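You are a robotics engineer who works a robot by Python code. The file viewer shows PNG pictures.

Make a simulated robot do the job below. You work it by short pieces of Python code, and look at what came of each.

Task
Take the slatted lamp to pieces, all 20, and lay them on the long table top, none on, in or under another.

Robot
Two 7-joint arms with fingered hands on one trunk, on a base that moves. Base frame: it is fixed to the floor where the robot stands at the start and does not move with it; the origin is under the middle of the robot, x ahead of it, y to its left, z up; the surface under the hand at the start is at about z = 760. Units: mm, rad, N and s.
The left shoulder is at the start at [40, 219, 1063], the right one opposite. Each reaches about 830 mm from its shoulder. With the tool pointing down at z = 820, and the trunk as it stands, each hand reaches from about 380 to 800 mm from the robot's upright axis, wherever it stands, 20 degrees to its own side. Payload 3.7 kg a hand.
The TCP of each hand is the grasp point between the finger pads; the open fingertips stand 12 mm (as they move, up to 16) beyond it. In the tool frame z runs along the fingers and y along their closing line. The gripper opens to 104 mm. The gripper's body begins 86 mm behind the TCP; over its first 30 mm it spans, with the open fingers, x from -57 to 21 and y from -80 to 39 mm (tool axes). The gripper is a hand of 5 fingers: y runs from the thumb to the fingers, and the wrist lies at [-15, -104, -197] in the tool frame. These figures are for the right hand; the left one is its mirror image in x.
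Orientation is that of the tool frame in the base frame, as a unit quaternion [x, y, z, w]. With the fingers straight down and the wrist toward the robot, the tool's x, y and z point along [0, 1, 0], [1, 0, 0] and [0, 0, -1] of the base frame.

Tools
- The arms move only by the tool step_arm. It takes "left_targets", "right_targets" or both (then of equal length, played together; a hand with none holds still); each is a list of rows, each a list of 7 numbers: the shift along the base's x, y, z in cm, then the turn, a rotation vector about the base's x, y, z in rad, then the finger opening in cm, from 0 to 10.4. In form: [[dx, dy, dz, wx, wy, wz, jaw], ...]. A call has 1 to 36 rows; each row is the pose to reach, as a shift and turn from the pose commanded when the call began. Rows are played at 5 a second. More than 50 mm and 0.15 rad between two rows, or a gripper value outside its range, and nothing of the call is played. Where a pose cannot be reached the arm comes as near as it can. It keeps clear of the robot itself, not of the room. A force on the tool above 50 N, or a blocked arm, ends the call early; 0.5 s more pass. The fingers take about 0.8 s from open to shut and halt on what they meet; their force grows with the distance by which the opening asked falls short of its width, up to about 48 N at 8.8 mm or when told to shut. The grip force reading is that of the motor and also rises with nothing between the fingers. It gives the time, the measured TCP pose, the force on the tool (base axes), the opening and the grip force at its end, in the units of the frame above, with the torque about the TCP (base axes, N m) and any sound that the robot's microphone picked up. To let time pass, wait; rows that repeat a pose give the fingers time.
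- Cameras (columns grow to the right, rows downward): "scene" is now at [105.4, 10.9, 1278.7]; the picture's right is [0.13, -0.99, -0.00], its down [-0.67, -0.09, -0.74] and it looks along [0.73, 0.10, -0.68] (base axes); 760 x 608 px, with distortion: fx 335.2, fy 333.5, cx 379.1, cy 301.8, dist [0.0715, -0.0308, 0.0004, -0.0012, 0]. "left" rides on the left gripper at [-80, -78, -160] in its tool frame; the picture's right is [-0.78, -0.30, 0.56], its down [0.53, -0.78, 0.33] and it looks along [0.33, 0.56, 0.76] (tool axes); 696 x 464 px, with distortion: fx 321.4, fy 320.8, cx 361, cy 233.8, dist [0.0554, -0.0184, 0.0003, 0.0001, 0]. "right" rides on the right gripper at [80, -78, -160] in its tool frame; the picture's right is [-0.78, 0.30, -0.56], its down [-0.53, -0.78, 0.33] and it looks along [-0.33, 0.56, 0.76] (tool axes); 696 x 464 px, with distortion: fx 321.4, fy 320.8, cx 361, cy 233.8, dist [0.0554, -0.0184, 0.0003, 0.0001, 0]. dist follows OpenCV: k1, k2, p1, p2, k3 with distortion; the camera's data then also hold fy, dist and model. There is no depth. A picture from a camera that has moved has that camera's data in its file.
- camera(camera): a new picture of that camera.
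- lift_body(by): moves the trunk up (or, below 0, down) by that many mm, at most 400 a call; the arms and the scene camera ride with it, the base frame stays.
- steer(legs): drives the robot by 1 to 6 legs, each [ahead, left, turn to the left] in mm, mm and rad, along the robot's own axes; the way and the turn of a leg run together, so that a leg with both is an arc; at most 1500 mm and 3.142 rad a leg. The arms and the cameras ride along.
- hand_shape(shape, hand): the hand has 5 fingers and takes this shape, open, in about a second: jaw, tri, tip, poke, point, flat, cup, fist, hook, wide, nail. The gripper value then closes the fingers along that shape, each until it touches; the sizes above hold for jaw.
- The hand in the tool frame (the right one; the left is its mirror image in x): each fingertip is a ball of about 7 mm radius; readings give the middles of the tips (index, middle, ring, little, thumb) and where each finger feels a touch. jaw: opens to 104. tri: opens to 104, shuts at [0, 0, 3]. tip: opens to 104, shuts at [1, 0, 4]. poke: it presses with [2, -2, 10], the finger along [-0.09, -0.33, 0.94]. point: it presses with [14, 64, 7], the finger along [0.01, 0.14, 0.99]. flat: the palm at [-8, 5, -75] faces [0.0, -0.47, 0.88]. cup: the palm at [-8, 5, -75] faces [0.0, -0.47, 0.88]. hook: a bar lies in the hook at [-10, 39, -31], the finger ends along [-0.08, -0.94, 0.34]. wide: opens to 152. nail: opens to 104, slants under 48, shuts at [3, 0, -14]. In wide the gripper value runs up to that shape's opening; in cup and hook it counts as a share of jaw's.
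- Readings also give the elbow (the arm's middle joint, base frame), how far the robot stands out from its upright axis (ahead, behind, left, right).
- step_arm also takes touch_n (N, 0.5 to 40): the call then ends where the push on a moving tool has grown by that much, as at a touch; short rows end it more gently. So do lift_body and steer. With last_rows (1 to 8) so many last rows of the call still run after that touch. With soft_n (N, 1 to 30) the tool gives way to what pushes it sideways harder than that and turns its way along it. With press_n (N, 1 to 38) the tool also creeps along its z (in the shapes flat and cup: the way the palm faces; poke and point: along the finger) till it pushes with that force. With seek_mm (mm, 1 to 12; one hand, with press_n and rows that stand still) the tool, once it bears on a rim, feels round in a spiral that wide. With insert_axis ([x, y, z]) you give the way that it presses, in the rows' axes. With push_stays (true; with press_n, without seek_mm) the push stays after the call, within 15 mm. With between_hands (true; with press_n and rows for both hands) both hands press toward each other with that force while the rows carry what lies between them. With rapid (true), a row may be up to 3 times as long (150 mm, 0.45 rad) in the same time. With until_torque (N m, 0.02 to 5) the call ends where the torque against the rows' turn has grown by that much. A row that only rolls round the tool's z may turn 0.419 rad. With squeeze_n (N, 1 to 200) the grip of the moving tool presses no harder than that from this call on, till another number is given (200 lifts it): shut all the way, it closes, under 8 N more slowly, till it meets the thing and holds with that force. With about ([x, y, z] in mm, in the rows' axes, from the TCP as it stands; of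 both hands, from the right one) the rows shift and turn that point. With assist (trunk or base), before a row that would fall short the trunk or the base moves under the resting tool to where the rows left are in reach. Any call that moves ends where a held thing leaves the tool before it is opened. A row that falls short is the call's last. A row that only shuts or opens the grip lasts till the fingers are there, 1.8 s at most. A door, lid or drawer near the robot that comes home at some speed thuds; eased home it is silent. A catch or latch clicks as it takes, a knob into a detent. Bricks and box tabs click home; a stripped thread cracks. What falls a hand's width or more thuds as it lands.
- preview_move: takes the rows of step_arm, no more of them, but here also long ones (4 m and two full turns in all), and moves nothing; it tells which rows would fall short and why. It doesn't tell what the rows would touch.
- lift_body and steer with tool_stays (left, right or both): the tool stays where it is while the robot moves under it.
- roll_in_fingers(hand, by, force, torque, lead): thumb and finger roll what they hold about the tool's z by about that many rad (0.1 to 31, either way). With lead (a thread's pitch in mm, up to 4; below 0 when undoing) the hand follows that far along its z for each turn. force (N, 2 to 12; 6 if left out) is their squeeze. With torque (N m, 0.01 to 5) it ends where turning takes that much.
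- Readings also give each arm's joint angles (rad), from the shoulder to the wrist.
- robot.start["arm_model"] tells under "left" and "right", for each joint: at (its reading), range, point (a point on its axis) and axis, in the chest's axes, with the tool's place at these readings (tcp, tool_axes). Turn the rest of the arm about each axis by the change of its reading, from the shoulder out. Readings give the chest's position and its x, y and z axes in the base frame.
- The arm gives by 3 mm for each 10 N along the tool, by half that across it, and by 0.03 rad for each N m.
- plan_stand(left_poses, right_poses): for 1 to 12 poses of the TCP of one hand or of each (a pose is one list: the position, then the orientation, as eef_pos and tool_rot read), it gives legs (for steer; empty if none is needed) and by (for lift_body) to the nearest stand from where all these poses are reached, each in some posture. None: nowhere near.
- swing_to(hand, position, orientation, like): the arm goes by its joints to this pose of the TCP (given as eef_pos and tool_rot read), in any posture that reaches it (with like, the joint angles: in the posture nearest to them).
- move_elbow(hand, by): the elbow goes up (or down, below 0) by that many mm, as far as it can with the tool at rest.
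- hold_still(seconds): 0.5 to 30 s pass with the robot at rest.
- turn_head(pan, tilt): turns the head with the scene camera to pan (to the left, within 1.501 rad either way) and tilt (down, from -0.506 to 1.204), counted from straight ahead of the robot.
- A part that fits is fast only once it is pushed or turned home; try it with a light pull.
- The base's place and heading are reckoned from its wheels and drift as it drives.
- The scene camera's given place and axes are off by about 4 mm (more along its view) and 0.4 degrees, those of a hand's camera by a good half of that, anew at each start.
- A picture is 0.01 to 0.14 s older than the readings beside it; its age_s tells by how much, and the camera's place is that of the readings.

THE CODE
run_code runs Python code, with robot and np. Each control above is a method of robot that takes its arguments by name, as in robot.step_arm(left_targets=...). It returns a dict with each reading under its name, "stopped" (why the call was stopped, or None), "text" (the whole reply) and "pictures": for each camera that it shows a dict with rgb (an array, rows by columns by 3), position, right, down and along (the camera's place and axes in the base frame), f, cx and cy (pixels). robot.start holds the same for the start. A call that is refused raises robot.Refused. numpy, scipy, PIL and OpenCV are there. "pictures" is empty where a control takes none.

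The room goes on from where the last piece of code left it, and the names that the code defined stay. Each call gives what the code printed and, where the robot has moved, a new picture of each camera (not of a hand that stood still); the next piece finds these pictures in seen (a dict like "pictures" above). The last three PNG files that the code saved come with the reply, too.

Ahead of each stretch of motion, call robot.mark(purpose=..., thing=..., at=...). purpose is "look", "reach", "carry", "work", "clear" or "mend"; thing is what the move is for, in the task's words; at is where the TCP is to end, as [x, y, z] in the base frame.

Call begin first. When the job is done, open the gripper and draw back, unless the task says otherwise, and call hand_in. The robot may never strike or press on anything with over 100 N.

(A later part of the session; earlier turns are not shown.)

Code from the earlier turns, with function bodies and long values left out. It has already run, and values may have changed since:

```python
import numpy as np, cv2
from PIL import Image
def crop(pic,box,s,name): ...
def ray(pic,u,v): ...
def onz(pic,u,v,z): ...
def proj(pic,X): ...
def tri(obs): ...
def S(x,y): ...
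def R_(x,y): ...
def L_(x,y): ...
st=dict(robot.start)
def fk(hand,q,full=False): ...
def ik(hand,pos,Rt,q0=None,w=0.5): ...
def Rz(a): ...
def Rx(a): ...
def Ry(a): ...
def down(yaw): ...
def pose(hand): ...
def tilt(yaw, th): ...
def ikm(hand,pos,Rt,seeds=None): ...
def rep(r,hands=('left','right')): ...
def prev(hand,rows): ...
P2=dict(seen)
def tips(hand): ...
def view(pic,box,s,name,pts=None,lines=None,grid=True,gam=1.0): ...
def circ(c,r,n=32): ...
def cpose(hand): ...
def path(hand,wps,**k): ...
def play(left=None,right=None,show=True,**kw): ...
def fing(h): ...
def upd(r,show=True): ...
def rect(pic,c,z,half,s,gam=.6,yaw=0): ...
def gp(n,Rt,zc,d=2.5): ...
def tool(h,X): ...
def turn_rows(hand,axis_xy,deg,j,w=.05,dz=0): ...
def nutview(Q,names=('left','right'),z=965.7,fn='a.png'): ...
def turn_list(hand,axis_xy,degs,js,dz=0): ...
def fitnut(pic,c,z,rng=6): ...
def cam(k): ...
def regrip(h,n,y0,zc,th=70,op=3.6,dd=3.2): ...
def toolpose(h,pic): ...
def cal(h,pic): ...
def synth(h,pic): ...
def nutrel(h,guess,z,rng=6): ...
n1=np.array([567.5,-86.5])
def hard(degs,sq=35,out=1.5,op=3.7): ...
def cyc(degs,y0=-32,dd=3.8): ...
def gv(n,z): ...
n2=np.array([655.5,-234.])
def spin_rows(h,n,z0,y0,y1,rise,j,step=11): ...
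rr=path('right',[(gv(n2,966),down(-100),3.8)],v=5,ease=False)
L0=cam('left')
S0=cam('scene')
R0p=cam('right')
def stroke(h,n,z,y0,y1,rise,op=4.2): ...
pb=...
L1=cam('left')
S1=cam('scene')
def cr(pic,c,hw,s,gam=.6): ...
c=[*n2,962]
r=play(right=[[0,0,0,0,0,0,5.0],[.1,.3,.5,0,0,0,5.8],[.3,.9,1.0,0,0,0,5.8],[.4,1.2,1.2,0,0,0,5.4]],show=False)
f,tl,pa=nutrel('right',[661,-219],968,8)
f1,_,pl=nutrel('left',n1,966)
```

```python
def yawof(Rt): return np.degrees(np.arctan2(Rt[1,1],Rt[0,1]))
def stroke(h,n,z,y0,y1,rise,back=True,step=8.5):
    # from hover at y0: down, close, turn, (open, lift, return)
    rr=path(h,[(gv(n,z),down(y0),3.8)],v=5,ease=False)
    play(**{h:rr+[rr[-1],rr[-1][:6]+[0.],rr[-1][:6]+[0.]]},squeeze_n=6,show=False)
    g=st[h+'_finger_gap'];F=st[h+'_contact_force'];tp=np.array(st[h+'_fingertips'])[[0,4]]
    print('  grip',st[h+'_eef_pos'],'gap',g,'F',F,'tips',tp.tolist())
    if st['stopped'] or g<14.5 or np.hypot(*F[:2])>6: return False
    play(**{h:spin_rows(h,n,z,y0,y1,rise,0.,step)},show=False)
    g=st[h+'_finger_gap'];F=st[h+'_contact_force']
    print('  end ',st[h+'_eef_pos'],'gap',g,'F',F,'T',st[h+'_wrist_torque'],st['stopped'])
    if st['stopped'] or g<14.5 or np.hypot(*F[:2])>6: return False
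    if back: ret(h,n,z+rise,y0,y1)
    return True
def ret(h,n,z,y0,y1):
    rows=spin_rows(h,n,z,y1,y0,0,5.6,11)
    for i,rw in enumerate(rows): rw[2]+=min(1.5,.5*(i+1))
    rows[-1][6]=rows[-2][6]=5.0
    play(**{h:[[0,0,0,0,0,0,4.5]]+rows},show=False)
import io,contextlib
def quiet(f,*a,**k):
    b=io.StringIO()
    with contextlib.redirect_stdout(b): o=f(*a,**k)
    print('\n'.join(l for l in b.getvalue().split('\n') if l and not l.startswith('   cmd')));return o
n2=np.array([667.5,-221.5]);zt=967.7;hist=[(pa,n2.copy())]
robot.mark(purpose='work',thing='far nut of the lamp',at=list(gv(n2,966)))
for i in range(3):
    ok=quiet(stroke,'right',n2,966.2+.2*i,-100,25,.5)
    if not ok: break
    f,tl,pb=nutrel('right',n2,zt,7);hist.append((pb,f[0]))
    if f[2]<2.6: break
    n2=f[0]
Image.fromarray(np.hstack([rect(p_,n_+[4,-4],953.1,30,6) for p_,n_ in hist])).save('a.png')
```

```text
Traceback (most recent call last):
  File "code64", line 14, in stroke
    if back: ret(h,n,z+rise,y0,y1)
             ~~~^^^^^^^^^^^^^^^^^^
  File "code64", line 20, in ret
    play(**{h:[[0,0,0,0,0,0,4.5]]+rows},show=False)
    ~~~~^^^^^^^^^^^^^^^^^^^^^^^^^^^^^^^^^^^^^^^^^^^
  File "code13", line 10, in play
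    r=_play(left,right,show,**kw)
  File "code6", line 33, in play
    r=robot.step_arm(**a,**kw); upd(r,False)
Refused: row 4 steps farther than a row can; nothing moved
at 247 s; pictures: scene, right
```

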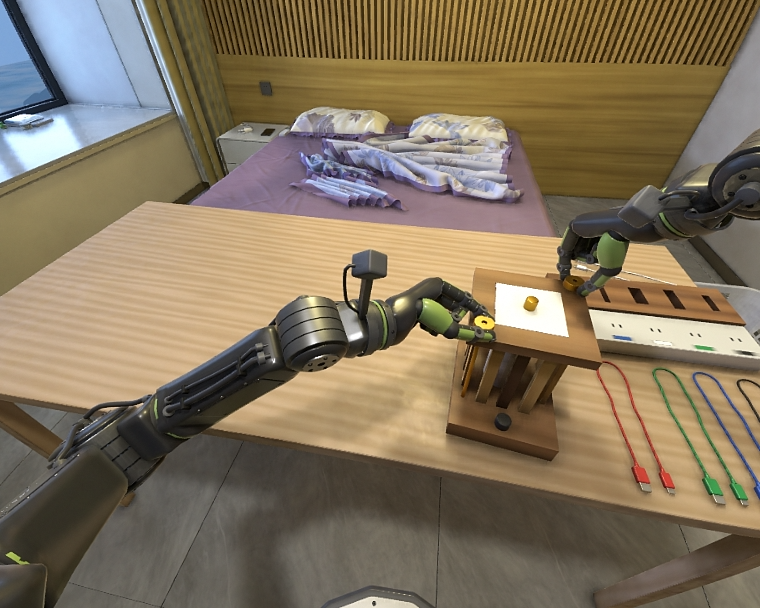

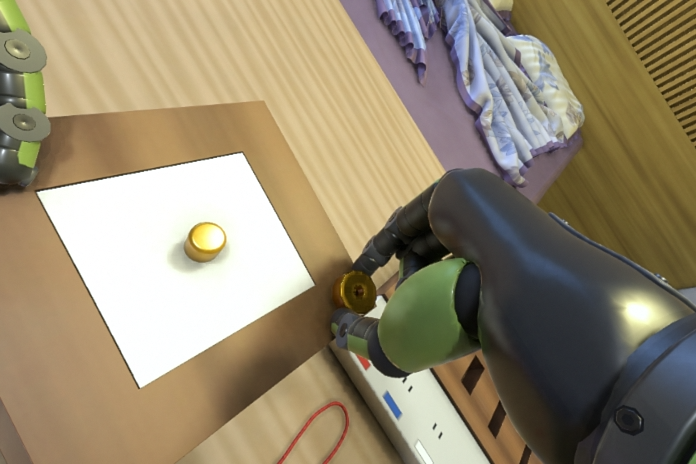

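```python
def ret(h,n,z,y0,y1):
    rows=spin_rows(h,n,z,y1,y0,0,5.6,8.4)
    for i,rw in enumerate(rows): rw[2]+=min(1.5,.5*(i+1))
    rows[-1][6]=rows[-2][6]=5.0
    play(**{h:[[0,0,0,0,0,0,4.5]]+rows},show=False)
fing('right')
quiet(ret,'right',n2,966.7,-100,25)
f,tl,pb=nutrel('right',n2,zt,7);hist.append((pb,f[0]));n2=f[0]
for i in range(2):
    if f[2]<2.6: break
    ok=quiet(stroke,'right',n2,966.5+.2*i,-100,25,.5)
    if not ok: break
    f,tl,pb=nutrel('right',n2,zt,7);hist.append((pb,f[0]))
    n2=f[0]
Image.fromarray(np.hstack([rect(p_,n_+[0,-4],953.1,30,6) for p_,n_ in hist])).save('a.png')
```

```text
right F [1.4, 2.5, 0.5] T [0.01, 0.0, -0.04] [[-0.3, 16.7, 4.5], [-7.5, -3.2, -59.3], [0.2, -18.0, 3.3]] [[1.1, 12.4, 3.5], None, None, None, [-0.4, -12.5, 2.8]]

  nut right (array([ 666.5, -221.5]), 6, np.float64(3.4)) px [345.13 297.8 ] in tool [-0.45 -0.13  3.  ] tcp [ 666.9 -221.7  981.3]
  grip [667.0, -220.2, 967.1] gap 20.8 F [-0.1, -0.4, 0.7] tips [[-0.3, 16.7, 3.9], [0.1, -18.3, 2.7]]
  end  [667.2, -221.9, 967.6] gap 20.3 F [4.4, -0.2, 0.3] T [-0.01, -0.05, -0.01] None
  nut right (array([ 666.9, -221.5]), 14, np.float64(3.37)) px [343.94 296.82] in tool [0.23 0.28 3.  ] tcp [ 666.7 -221.2  982. ]
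  grip [665.2, -222.1, 965.6] gap 20.2 F [-0.6, -0.6, -0.8] tips [[0.5, 15.3, 4.8], [0.3, -20.7, 3.6]]
  end  [669.4, -221.9, 967.9] gap 16.6 F [5.3, -2.0, 0.1] T [0.0, -0.04, -0.05] None
  nut right (array([ 666.2, -220.8]), 8, np.float64(3.2)) px [344.21 296.35] in tool [0.29 0.56 3.  ] tcp [ 666.  -220.2  981.7]
at 276 s; pictures: scene, right, a.png
```

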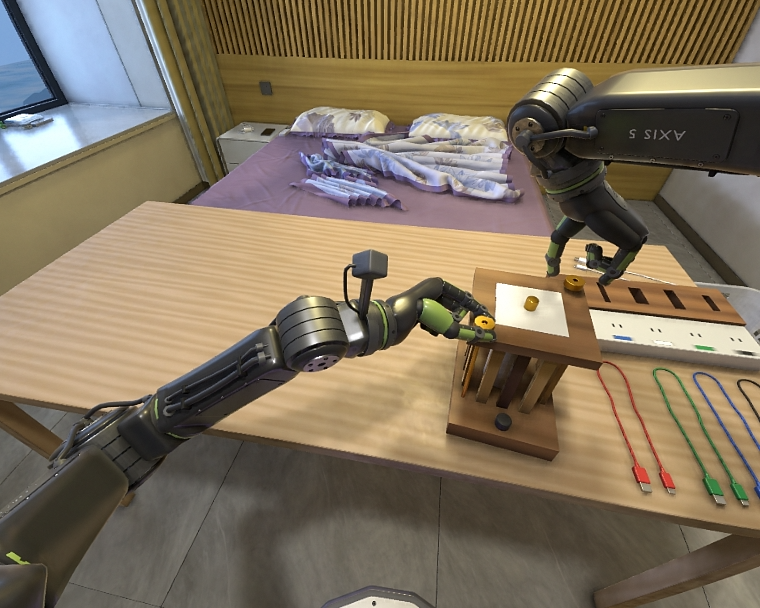

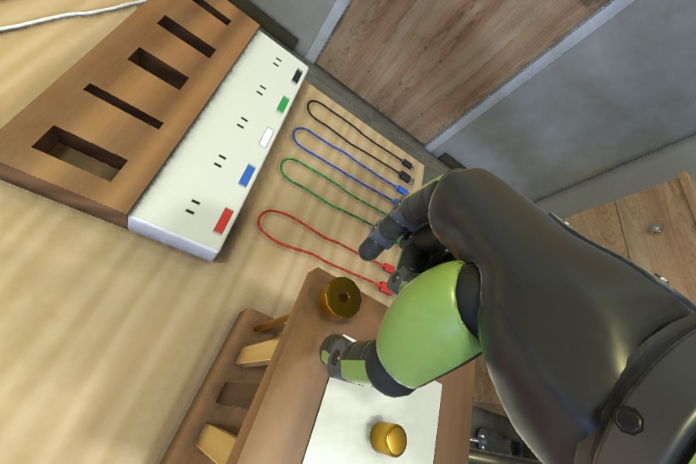

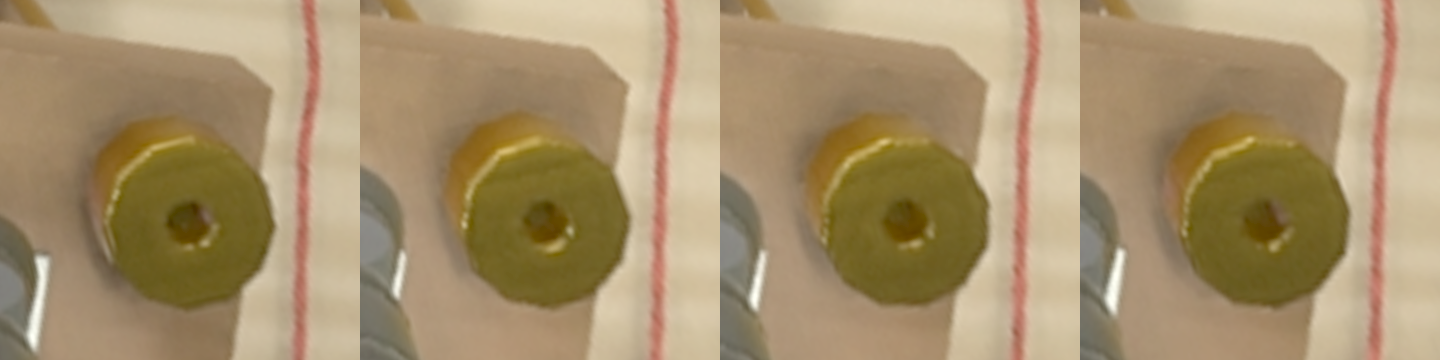

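```python
def stroke(h,n,z,y0,y1,rise,pull=4.,step=8.3):
    rr=path(h,[(gv(n,z),down(y0),3.8)],v=6,ease=False)
    play(**{h:rr+[rr[-1],rr[-1][:6]+[0.],rr[-1][:6]+[0.]]},squeeze_n=6,show=False)
    g=st[h+'_finger_gap'];F=st[h+'_contact_force'];tp=np.array(st[h+'_fingertips'])[[0,4]]
    print('  grip',st[h+'_eef_pos'],'gap',g,'F',F,'tips',tp.tolist())
    if st['stopped'] or g<14.5 or np.hypot(*F[:2])>6: return 'bad'
    rows=spin_rows(h,n,z,y0,y1,rise,0.,step)
    for i in range(3): rows[-3+i][2]+=pull/10*(i+1)/3
    play(**{h:rows},show=False)
    g=st[h+'_finger_gap'];F=st[h+'_contact_force']
    print('  end ',st[h+'_eef_pos'],'lag z',round(st[h+'_eef_pos'][2]-(z+rise+pull),1),'gap',g,'F',F,'T',st[h+'_wrist_torque'],st['stopped'])
    if st['stopped'] or g<14 or np.hypot(*F[:2])>7: return 'bad'
    if pull and F[2]>-1.6: return 'free?'
    ret(h,n,z+rise+pull*.5,y0,y1);return 'on'
zt=969.;zg=967.
for i in range(2):
    res=quiet(stroke,'right',n2,zg,-100,25,.5);print(res)
    if res!='on': break
    zt+=.5;zg+=.4
    f,tl,pb=nutrel('right',n2,zt,7);hist.append((pb,f[0]))
    if f[2]<2.6: break
    n2=f[0]
Image.fromarray(np.hstack([rect(p_,n_+[0,-4],953.1,30,6) for p_,n_ in hist[-4:]])).save('a.png')
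```

```text
grip [667.1, -219.3, 965.6] gap 21.4 F [-0.5, -0.4, -0.3] tips [[-0.5, 17.2, 4.0], [-0.6, -18.4, 3.1]]
  end  [667.9, -221.7, 969.2] lag z -2.3 gap 19.7 F [2.1, 0.3, -3.8] T [-0.02, 0.01, 0.01] None
on
  nut right (array([ 667.3, -220.8]), 2, np.float64(3.43)) px [340.95 298.31] in tool [ 1.49 -1.28  3.  ] tcp [ 665.6 -221.8  984.4]
  grip [666.4, -221.4, 966.8] gap 17.6 F [-0.6, -0.4, 0.7] tips [[0.4, 15.0, 3.5], [0.3, -18.8, 2.9]]
  end  [667.9, -221.3, 969.4] lag z -2.5 gap 16.1 F [3.6, 2.0, -5.0] T [0.01, 0.0, -0.06] None
on
  nut right (array([ 666.2, -221.5]), 8, np.float64(3.44)) px [342.67 297.06] in tool [0.44 0.24 3.  ] tcp [ 665.8 -221.2  985.5]
at 301 s; pictures: scene, a.png
```

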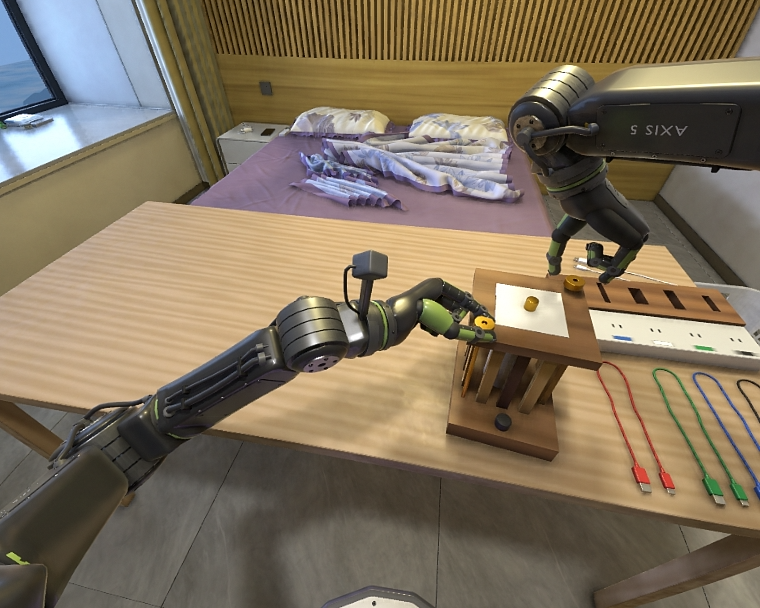

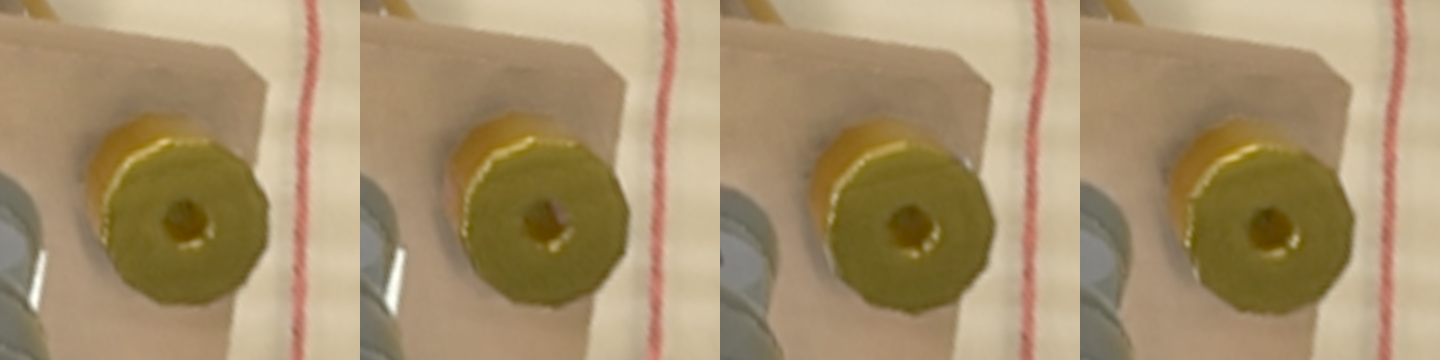

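```python
L2=cam('left');S2=cam('scene')
c=[*n2,962]
Image.fromarray(np.vstack([np.hstack([cr(L0,[655.5,-234,962],25,11),cr(S0,[655.5,-234,962],25,11)]),np.hstack([cr(L2,c,25,11),cr(S2,c,25,11)])])).save('a.png')
Image.fromarray(np.hstack([cr(P2['right'],[671.8,-158.4,965],14,18),cr(hist[0][0],[*hist[0][1],968],14,18),cr(pb,[*n2,970],14,18)])).save('b.png')
```

```text
at 301 s; pictures: a.png, b.png
```

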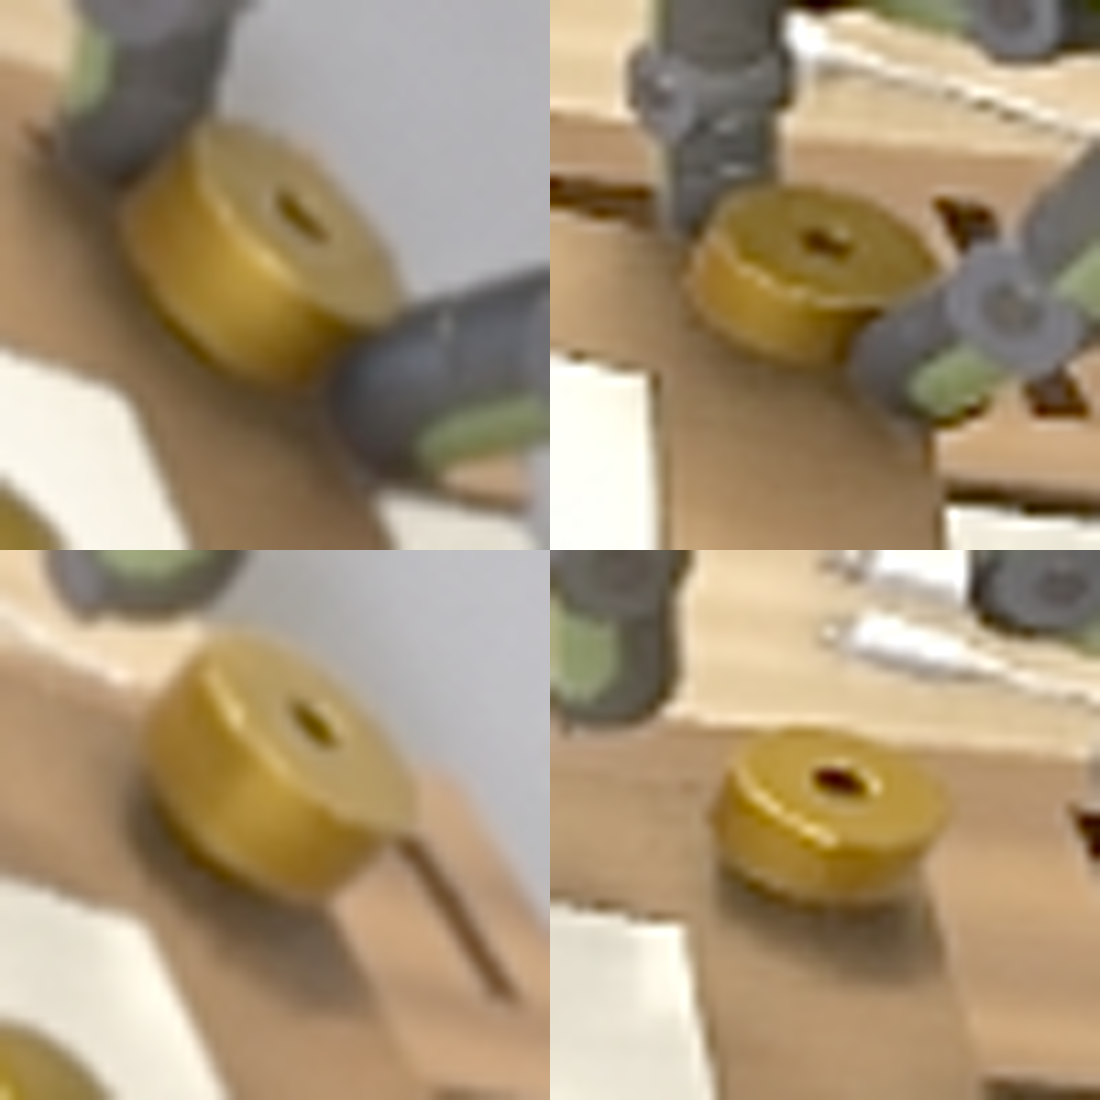

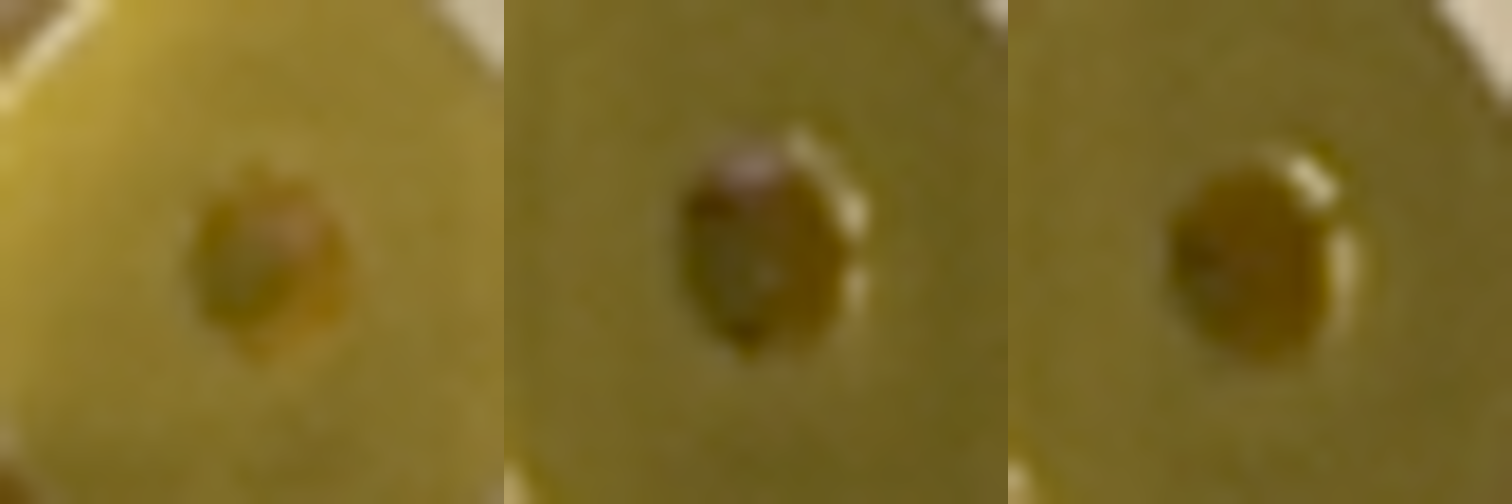

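```python
import time
t0=time.time()
def stroke(h,n,z,y0,y1,rise,pull=4.,step=8.3,ynext=None):
    rr=path(h,[(gv(n,z),down(y0),3.8)],v=7,ease=False)
    play(**{h:rr+[rr[-1],rr[-1][:6]+[0.],rr[-1][:6]+[0.]]},squeeze_n=6,show=False)
    g=st[h+'_finger_gap'];F=st[h+'_contact_force'];tp=np.array(st[h+'_fingertips'])[[0,4]]
    print('  grip',st[h+'_eef_pos'],'gap',g,'F',F,'tips',tp.tolist())
    if st['stopped'] or g<14.5 or np.hypot(*F[:2])>6: return 'bad'
    rows=spin_rows(h,n,z,y0,y1,rise,0.,step)
    for i in range(3): rows[-3+i][2]+=pull/10*(i+1)/3
    play(**{h:rows},show=False)
    g=st[h+'_finger_gap'];F=st[h+'_contact_force']
    print('  end ',st[h+'_eef_pos'],'lag z',round(st[h+'_eef_pos'][2]-(z+rise+pull),1),'gap',g,'F',F,'T',st[h+'_wrist_torque'],st['stopped'])
    if st['stopped'] or g<13 or np.hypot(*F[:2])>7: return 'bad'
    if pull and F[2]>-1.6: return 'free?'
    ret(h,n,z+rise+pull*.5,y0 if ynext is None else ynext,y1);return 'on'
zt=969.5;zg=967.6;y0=-100
for i in range(3):
    res=quiet(stroke,'right',n2,zg,y0,25,.4,ynext=-120);print(res);y0=-120
    if res!='on': break
    zt+=.4;zg+=.35
    f,tl,pb=nutrel('right',n2,zt,6);hist.append((pb,f[0]))
    if f[2]<2.6: break
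    n2=f[0]
print(time.time()-t0,st['right_joint angles'])
```

```text
  grip [665.7, -222.4, 966.5] gap 22.2 F [-0.4, -0.5, 0.8] tips [[0.1, 16.1, 4.3], [-0.2, -19.8, 3.2]]
  end  [667.1, -222.8, 969.6] lag z -2.4 gap 21.7 F [4.9, -0.5, -2.8] T [-0.02, 0.03, 0.0] None
on
  nut right (array([ 667.2, -220.5]), 0, np.float64(3.09)) px [341.53 298.51] in tool [ 1.34 -1.47  3.  ] tcp [ 665.3 -221.1  984.2]
  grip [666.3, -220.0, 967.6] gap 23.7 F [0.1, 0.3, -0.1] tips [[-0.5, 18.1, 4.1], [0.2, -18.2, 2.7]]
  end  [666.9, -220.0, 971.8] lag z -0.6 gap 20.6 F [1.4, -0.7, -4.2] T [-0.02, -0.01, -0.01] None
on
  nut right (array([ 666.4, -221.3]), 26, np.float64(2.98)) px [342.48 297.19] in tool [0.37 0.25 3.  ] tcp [ 666.2 -220.9  986.1]
  grip [665.6, -221.9, 968.3] gap 20.9 F [-1.3, -0.8, -0.5] tips [[1.1, 15.2, 3.9], [0.1, -19.3, 2.8]]
  end  [666.1, -220.6, 970.3] lag z -2.4 gap 18.4 F [4.5, 0.0, -3.1] T [0.01, 0.01, -0.02] None
on
  nut right (array([ 666.3, -221.7]), 18, np.float64(3.13)) px [341.26 297.75] in tool [ 1.01 -0.46  3.  ] tcp [ 665.2 -221.6  986.5]
159.38564658164978 [2.093, 0.255, -2.196, 1.094, -1.178, 2.016, -0.464]
at 341 s; pictures: scene, right
```

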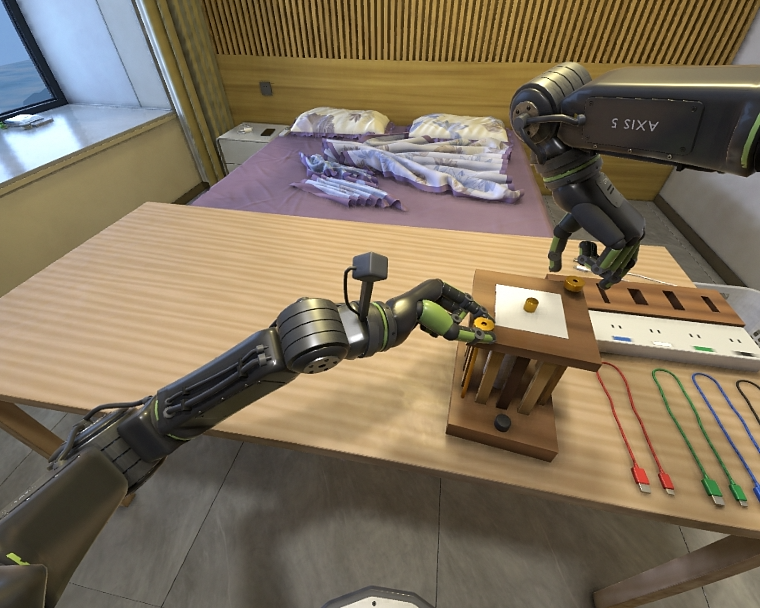

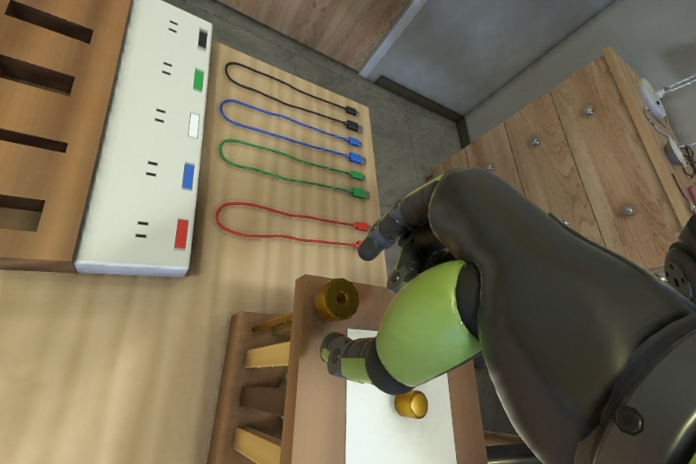

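```python
def run_r(k):
    global zt,zg,n2,pb
    for i in range(k):
        res=quiet(stroke,'right',n2,zg,-120,25,.4);print(res)
        if res!='on': break
        zt+=.4;zg+=.4
        f,tl,pb=nutrel('right',n2,zt,5);hist.append((pb,f[0]))
        if f[2]<2.5: break
        n2=f[0]
    fing('left');print(zt,zg)
run_r(4)
L3=cam('left');Image.fromarray(np.hstack([cr(L2,c,25,11),cr(L3,c,25,11)])).save('a.png')
```

```text
grip [665.4, -221.8, 970.3] gap 20.5 F [0.9, 0.3, 0.7] tips [[-0.6, 16.0, 4.2], [-0.1, -19.6, 2.8]]
  end  [666.4, -223.0, 970.5] lag z -2.6 gap 18.5 F [2.8, 0.5, -3.2] T [-0.01, 0.02, -0.04] None
on
  nut right (array([ 668.3, -219.7]), 0, np.float64(3.07)) px [342.19 300.44] in tool [ 0.26 -2.13  3.  ] tcp [ 667.  -221.4  985.9]
  grip [669.0, -220.2, 967.9] gap 21.0 F [-0.2, -1.9, 0.1] tips [[-0.1, 18.0, 4.0], [-0.1, -17.6, 3.9]]
  end  [668.1, -220.4, 973.0] lag z -0.5 gap 20.2 F [-1.4, 0.1, 0.0] T [0.02, 0.03, 0.02] None
free?
    left F [0.6, -1.8, 3.6] T [-0.05, 0.0, -0.09] [[-1.1, 12.2, 3.2], [9.1, -1.5, -58.6], [-0.8, -14.7, 2.7]] [[1.2, 11.4, 5.1], None, None, None, [5.1, -16.1, 9.2]]
971.0999999999999 969.0500000000001
at 361 s; pictures: scene, right, a.png
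```

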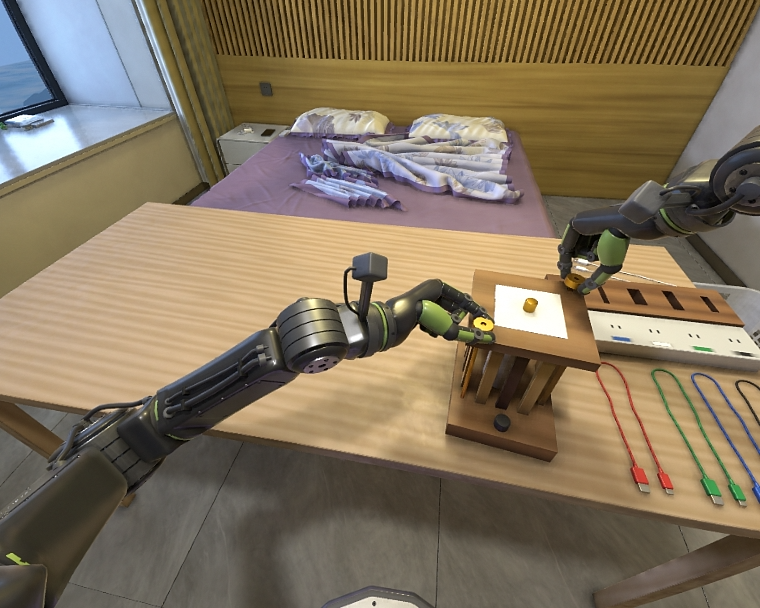

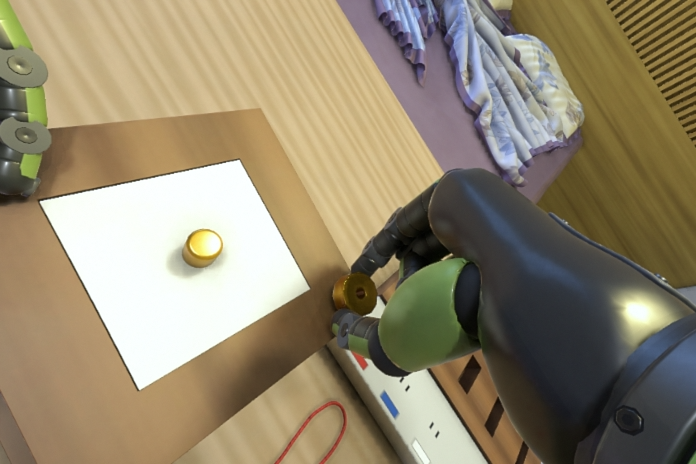

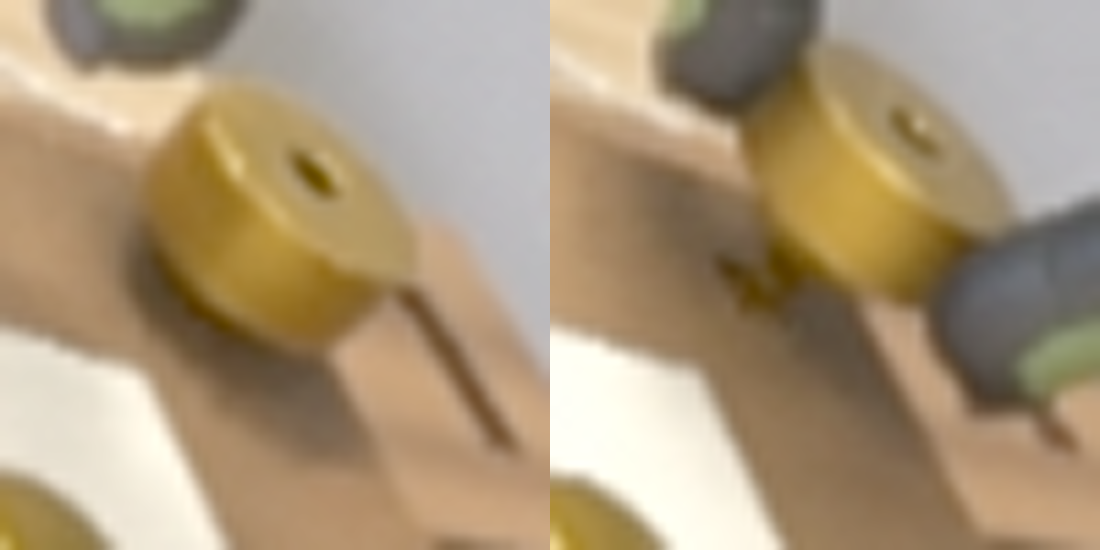

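```python
robot.mark(purpose='carry',thing='far nut of the lamp',at=[520,-285,773])
p,Rt=cpose('right')
r=play(right=path('right',[(p+[0,0,22],None,0)],v=8),squeeze_n=8,show=False);fing('right')
rows=path('right',[([640,-262,1008],down(15),0),([530,-292,1000],down(0),0),([520,-287,792],down(0),0)],v=36,rnd=35)
prev('right',rows)
r=play(right=rows);fing('right')
```

```text
cmd [ 668.3  -219.7   995.45] err [-1.   -0.2   0.65] rot err [0.004, 0.002, 0.003]
    right F [0.1, 0.7, 0.2] T [0.0, 0.03, -0.02] [[1.7, 16.8, 3.9], [-7.7, -2.0, -58.9], [0.2, -16.7, 2.5]] [[0.9, 12.5, 3.4], None, None, None, [0.3, -11.7, 2.7]]
preview: every row is in reach
right fingertips at the last pose, as now bent (base frame): [[537.0, -286.0, 788.0], [518.0, -295.0, 851.0], [515.0, -312.0, 858.0], [515.0, -324.0, 863.0], [503.0, -287.0, 789.0]]
t 366.9 stopped: None
  right [518.3, -287.3, 793.2] F [0.4, -1.3, -0.6] T [-0.03, 0.01, 0.0] gap 20.4 gf 8.1 q [1.869, 1.421, -2.208, 2.403, -2.429, 1.019, -1.887]
  | ["right joints allow a turn about the tool's z of: [5.411, -0.524]"]
   cmd [ 520. -287.  792.] err [-1.7 -0.3  1.2] rot err [0.007, 0.004, 0.008]
    right F [0.4, -1.3, -0.6] T [-0.03, 0.01, 0.0] [[1.7, 16.8, 3.9], [-7.7, -2.0, -58.9], [1.0, -16.4, 2.7]] [[-0.6, 11.1, 3.7], None, None, None, [1.6, -12.2, 3.4]]
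at 367 s; pictures: scene, right
```

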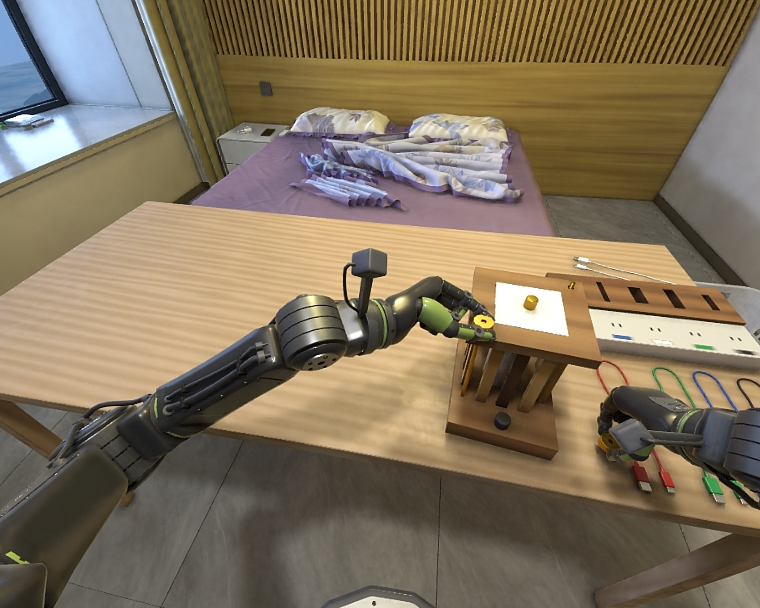

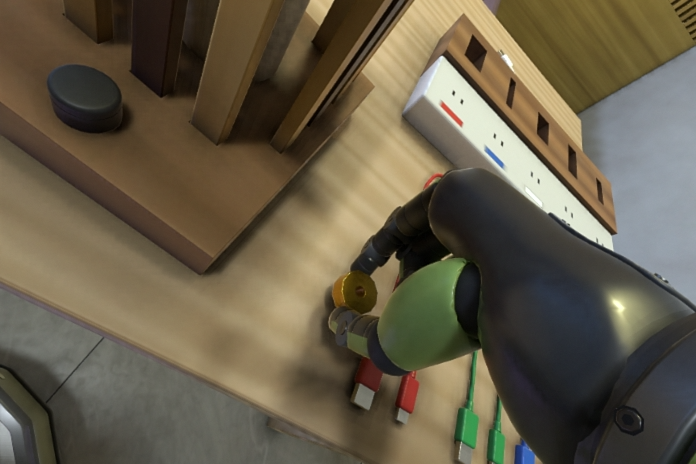

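```python
PR_low=seen['right']
r=play(right=path('right',[([520,-285,768],down(0),0)],v=6,ease=False),touch_n=2.5);fing('right')
if r['stopped']:
    robot.mark(purpose='clear',thing='far nut of the lamp',at=[560,-400,960])
    p,Rt=cpose('right')
    rows=[[0,0,0.03,0,0,0,3.2],[0,0,.1,0,0,0,4.2]]+path('right',[(p+[0,0,50],None,4.6),([560,-400,960],down(0),5)],v=40,j0=4.2)
    r=play(right=rows)
```

```text
t 368.6 stopped: stopped in row 5 (right hand): the force on the tool changed by as much as was asked; the commanded pose now lies on the row's line, as far along as the tool got
  right [519.1, -285.3, 771.6] F [0.0, 0.7, 0.7] T [0.03, -0.04, -0.04] gap 20.4 gf 8.2 q [1.798, 1.386, -2.224, 2.381, -2.524, 0.986, -1.815]
  | ["right joints allow a turn about the tool's z of: [5.411, -0.524]", "stopped in row 5 (right hand): the force on the tool changed by as much as was asked; the commanded pose now lies on the row's line, as far along as the tool got"]
    right F [0.0, 0.7, 0.7] T [0.03, -0.04, -0.04] [[1.7, 16.8, 3.9], [-7.7, -2.0, -58.9], [1.0, -16.4, 2.7]] [[1.4, 12.8, 4.5], None, None, None, [0.8, -12.0, 3.3]]
t 372.3 stopped: None
  right [559.8, -400.4, 958.9] F [-0.2, 0.3, 0.2] T [0.01, -0.02, -0.01] gap 49.3 gf 0.0 q [2.108, 1.562, -1.77, 2.063, -1.726, 1.304, -2.616]
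  | ["right joints allow a turn about the tool's z of: [5.76, -0.175]"]
   cmd [ 560. -400.  960.] err [-0.2 -0.4 -1.1] rot err [-0.003, -0.0, -0.0]
at 372 s; pictures: scene, right
```

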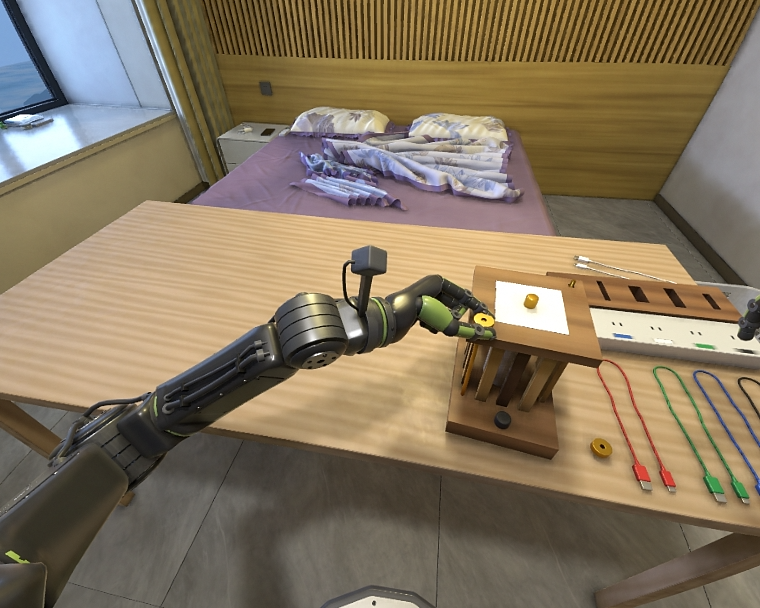

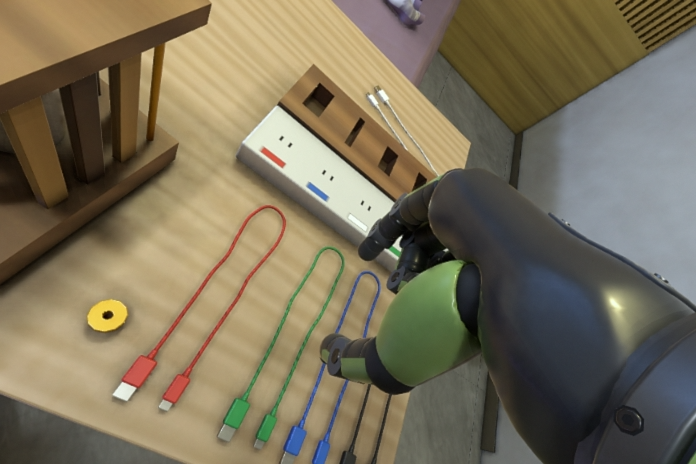

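```python
n1=np.array([565.,-86.])
for y in range(-150,51,20):
    q,e,mg=ikm('left',gv(n1,968),down(y));print(y,q,round(e,1),round(mg,2),fk('left',q,True)[2][3])
p,Rt=cpose('left')
rl=[[0,0,.1,0,0,0,3.8]]+path('left',[(p+[0,3,14],tilt(-12,60),4.6),(gv(n1,984),down(-55),5),(gv(n1,982),down(-120),5)],w=.14,j0=4.0,rnd=5)
prev('left',rl)
```

```text
-150 [ 1.72 -0.05 -1.44  0.94  2.27 -1.75 -1.5 ] 0.1 0.26 [ 490.4   184.15 1110.31]
-130 [ 1.62  0.08 -1.28  1.17  2.1  -1.58 -1.09] 0.0 0.43 [ 495.16  224.06 1084.  ]
-110 [ 1.55  0.17 -1.19  1.38  1.9  -1.43 -0.68] 0.0 0.57 [ 493.95  254.23 1063.37]
-90 [ 1.53  0.24 -1.18  1.57  1.69 -1.32 -0.25] 0.0 0.64 [ 490.61  276.37 1057.51]
-70 [ 1.58  0.28 -1.24  1.72  1.49 -1.26  0.22] 0.0 0.68 [ 487.71  289.69 1071.24]
-50 [ 1.69  0.28 -1.36  1.81  1.34 -1.27  0.7 ] 0.0 0.69 [ 485.12  289.5  1103.08]
-30 [ 1.84  0.23 -1.51  1.85  1.28 -1.33  1.16] 0.0 0.63 [ 479.29  272.22 1147.86]
-10 [ 2.    0.13 -1.65  1.81  1.33 -1.41  1.56] 0.0 0.53 [ 466.61  239.07 1193.51]
10 [ 2.12 -0.   -1.76  1.72  1.47 -1.5   1.87] 0.0 0.4 [ 450.    197.83 1225.09]
30 [ 2.19 -0.13 -1.84  1.57  1.65 -1.6   2.12] 0.0 0.27 [ 435.51  157.39 1237.98]
50 [ 2.2  -0.25 -1.9   1.38  1.82 -1.72  2.32] 0.1 0.15 [ 426.36  122.29 1235.48]
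preview: every row is in reach
left fingertips at the last pose, as now bent (base frame): [[557.0, -96.0, 981.0], [572.0, -89.0, 1043.0], [587.0, -95.0, 1049.0], [598.0, -100.0, 1055.0], [570.0, -72.0, 981.0]]
at 372 s; pictures: scene
```

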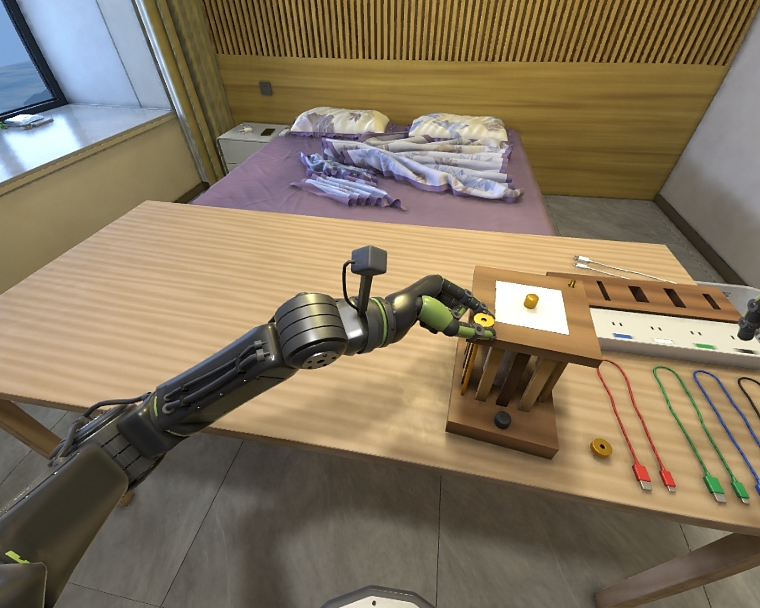

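```python
robot.mark(purpose='work',thing='near nut of the lamp',at=list(gv(n1,966)))
rl=[[0,0,.1,0,0,0,3.8]]+path('left',[(p+[0,3,14],tilt(-12,60),4.6),(gv(n1,984),down(-55),5),(gv(n1,982),down(-140),5)],w=.14,j0=4.0,rnd=5)
r=play(left=rl)
f,tl,pa=nutrel('left',n1,966.5,8)
sc=cam('scene');print(fitnut(sc,n1,966.5))
Image.fromarray(np.hstack([rect(pa,f[0],966.5,25,10),rect(sc,f[0],966.5,25,10)])).save('a.png')
```

```text
t 377.7 stopped: None
  left [562.8, -87.9, 983.2] F [-1.1, -1.1, -0.9] T [0.03, 0.01, 0.02] gap 48.8 gf 0.0 q [1.593, -0.014, -1.152, 1.065, 2.028, -1.772, -1.213]
  | ["left joints allow a turn about the tool's z of: [0.524, -3.665]"]
   cmd [565. -86. 982.] err [-2.2 -1.9  1.2] rot err [0.002, -0.001, -0.003]
  nut left (array([566.1, -85.2]), 4, np.float64(3.04)) px [378.97 300.49] in tool [ 0.04 -4.26  3.01] tcp [562.8 -87.9 983.2]
(array([564.2, -83.2]), 4, np.float64(3.81))
at 378 s; pictures: scene, left, a.png
```

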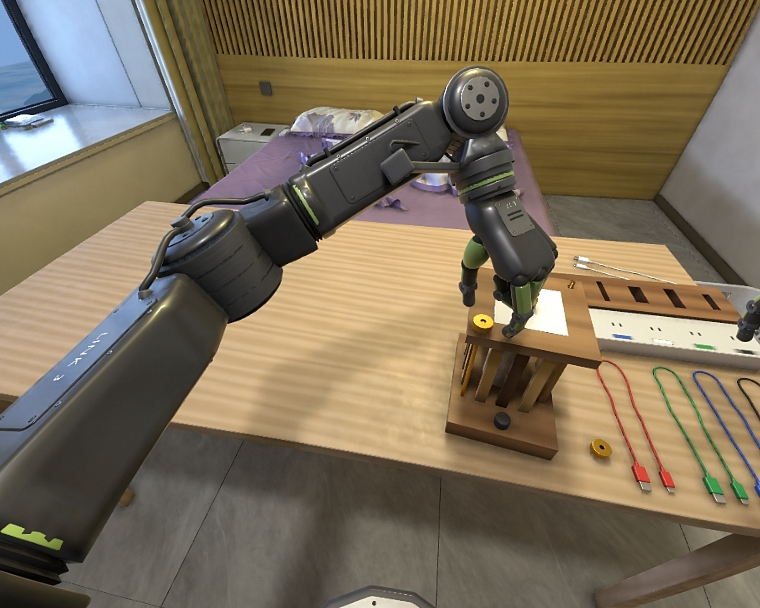

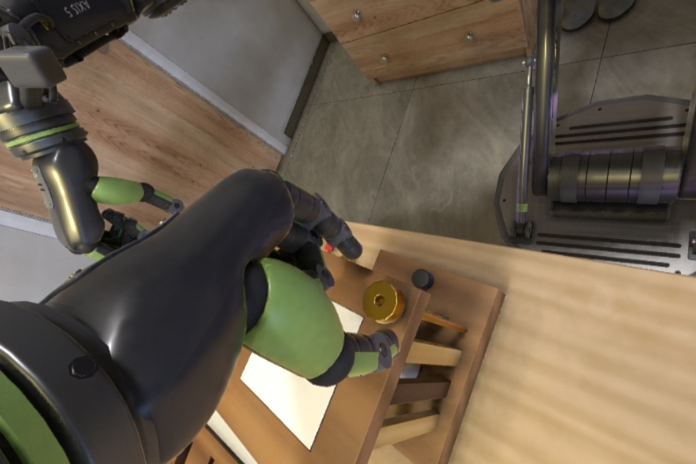

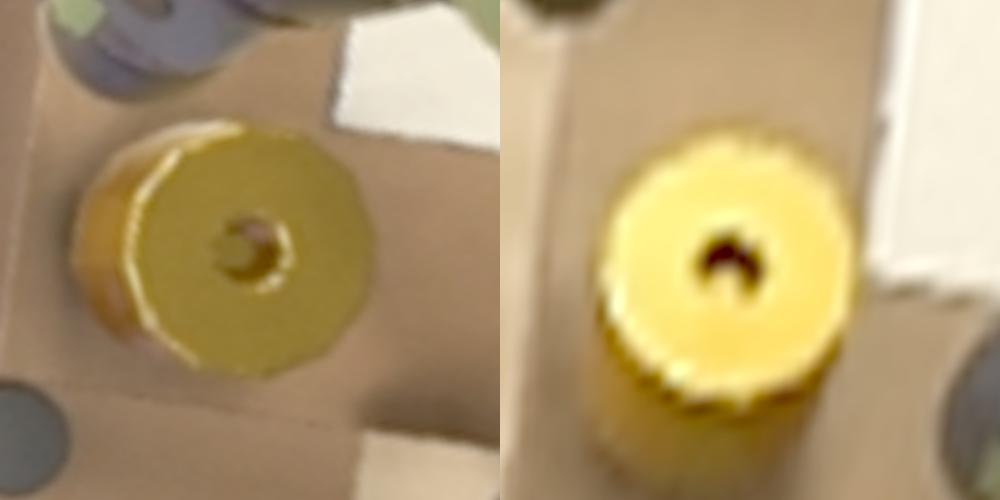

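```python
n1=np.array([566.2,-84.2]);zt1=966.5;zg1=965.6;cnt=0
def run_l(k,pull=0):
    global zt1,zg1,n1,pa,cnt
    for i in range(k):
        res=quiet(stroke,'left',n1,zg1,-140,35,.5,pull=pull);cnt+=1;print(cnt,res)
        if res!='on': break
        zt1+=.48;zg1+=.35
        f,tl,pa=nutrel('left',n1,zt1,7);fs=fitnut(cam('scene'),f[0]+[-1.5,2],zt1,3);print('  scene',fs)
        if f[2]<2.5: break
        n1=f[0]+[0,.8]
run_l(2)
```

```text
grip [565.1, -85.3, 968.4] gap 21.1 F [0.0, -0.7, -0.4] tips [[-0.6, 16.6, 3.7], [-0.1, -19.9, 3.3]]
  end  [566.4, -84.4, 968.0] lag z 1.9 gap 20.2 F [3.6, -1.2, 2.8] T [0.05, 0.0, -0.01] None
1 on
  nut left (array([566.6, -83.5]), 14, np.float64(2.97)) px [376.21 297.14] in tool [ 0.77 -1.69  3.01] tcp [564.8 -84.  983.1]
  scene (array([563.9, -83.1]), 12, np.float64(3.81))
  grip [564.5, -82.5, 966.9] gap 23.9 F [0.0, -0.3, 0.1] tips [[-0.9, 16.6, 3.2], [-0.8, -17.5, 3.3]]
  end  [565.4, -84.2, 969.0] lag z 2.5 gap 25.1 F [1.9, -2.6, -0.6] T [-0.01, -0.04, 0.0] None
2 on
  nut left (array([565.9, -85.2]), 4, np.float64(2.83)) px [373.79 296.41] in tool [ 2.01 -0.53  3.  ] tcp [564.2 -84.  983.2]
  scene (array([564.2, -83.1]), 4, np.float64(3.82))
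at 405 s; pictures: scene, left
```

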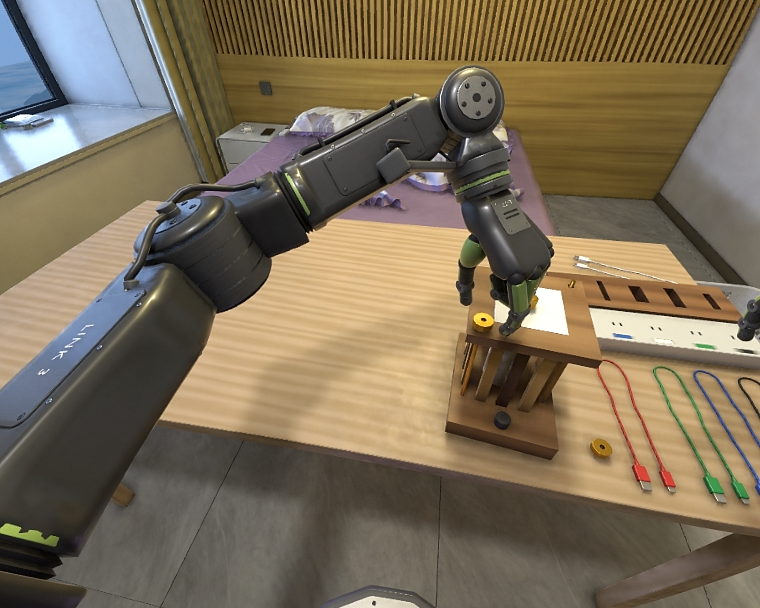

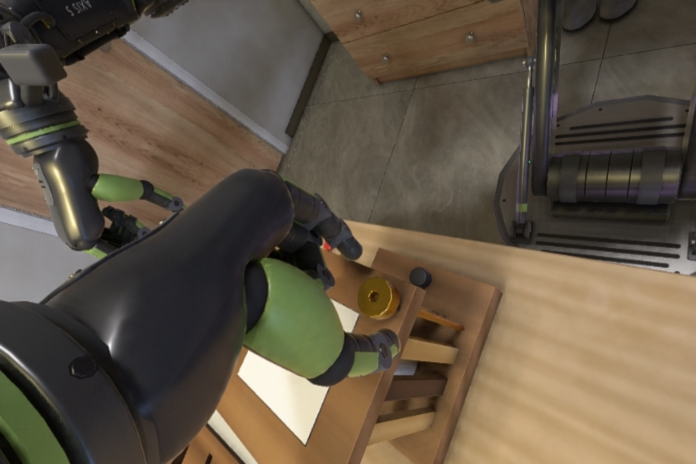

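```python
zg1=965.6
run_l(3)
```

```text
grip [564.5, -84.0, 967.7] gap 21.7 F [-1.6, 0.5, 0.6] tips [[0.2, 16.4, 3.8], [0.7, -19.6, 2.6]]
  end  [565.6, -85.1, 967.0] lag z 0.9 gap 21.1 F [2.9, -0.8, 0.3] T [0.03, -0.03, -0.04] None
3 on
  nut left (array([567. , -85.1]), 2, np.float64(2.99)) px [375.27 298.03] in tool [ 1.46 -1.91  2.99] tcp [564.6 -85.2 983.8]
  scene (array([564.2, -83.3]), 2, np.float64(3.88))
  grip [565.8, -84.8, 968.0] gap 19.0 F [0.9, -0.2, 0.4] tips [[-0.8, 16.3, 3.9], [0.3, -18.7, 2.0]]
  end  [567.3, -83.9, 968.3] lag z 1.8 gap 19.0 F [-0.1, 3.6, 0.0] T [-0.01, 0.0, -0.03] None
4 on
  nut left (array([566.7, -84.7]), 4, np.float64(2.96)) px [375.13 295.51] in tool [ 0.72 -0.7   3.  ] tcp [565.7 -84.6 983.7]
  scene (array([564. , -82.9]), 8, np.float64(3.83))
  grip [564.2, -83.9, 967.9] gap 21.7 F [-1.1, 0.2, 0.9] tips [[-0.4, 16.3, 3.9], [-0.2, -19.7, 2.8]]
  end  [566.9, -83.4, 968.7] lag z 1.9 gap 20.4 F [2.5, 0.3, -0.6] T [0.02, -0.01, -0.04] None
5 on
  nut left (array([566.4, -83.9]), 0, np.float64(3.07)) px [373.14 294.22] in tool [1.15 0.19 3.  ] tcp [565.8 -82.9 983. ]
  scene (array([564.3, -83.2]), 2, np.float64(3.86))
at 447 s; pictures: scene
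```

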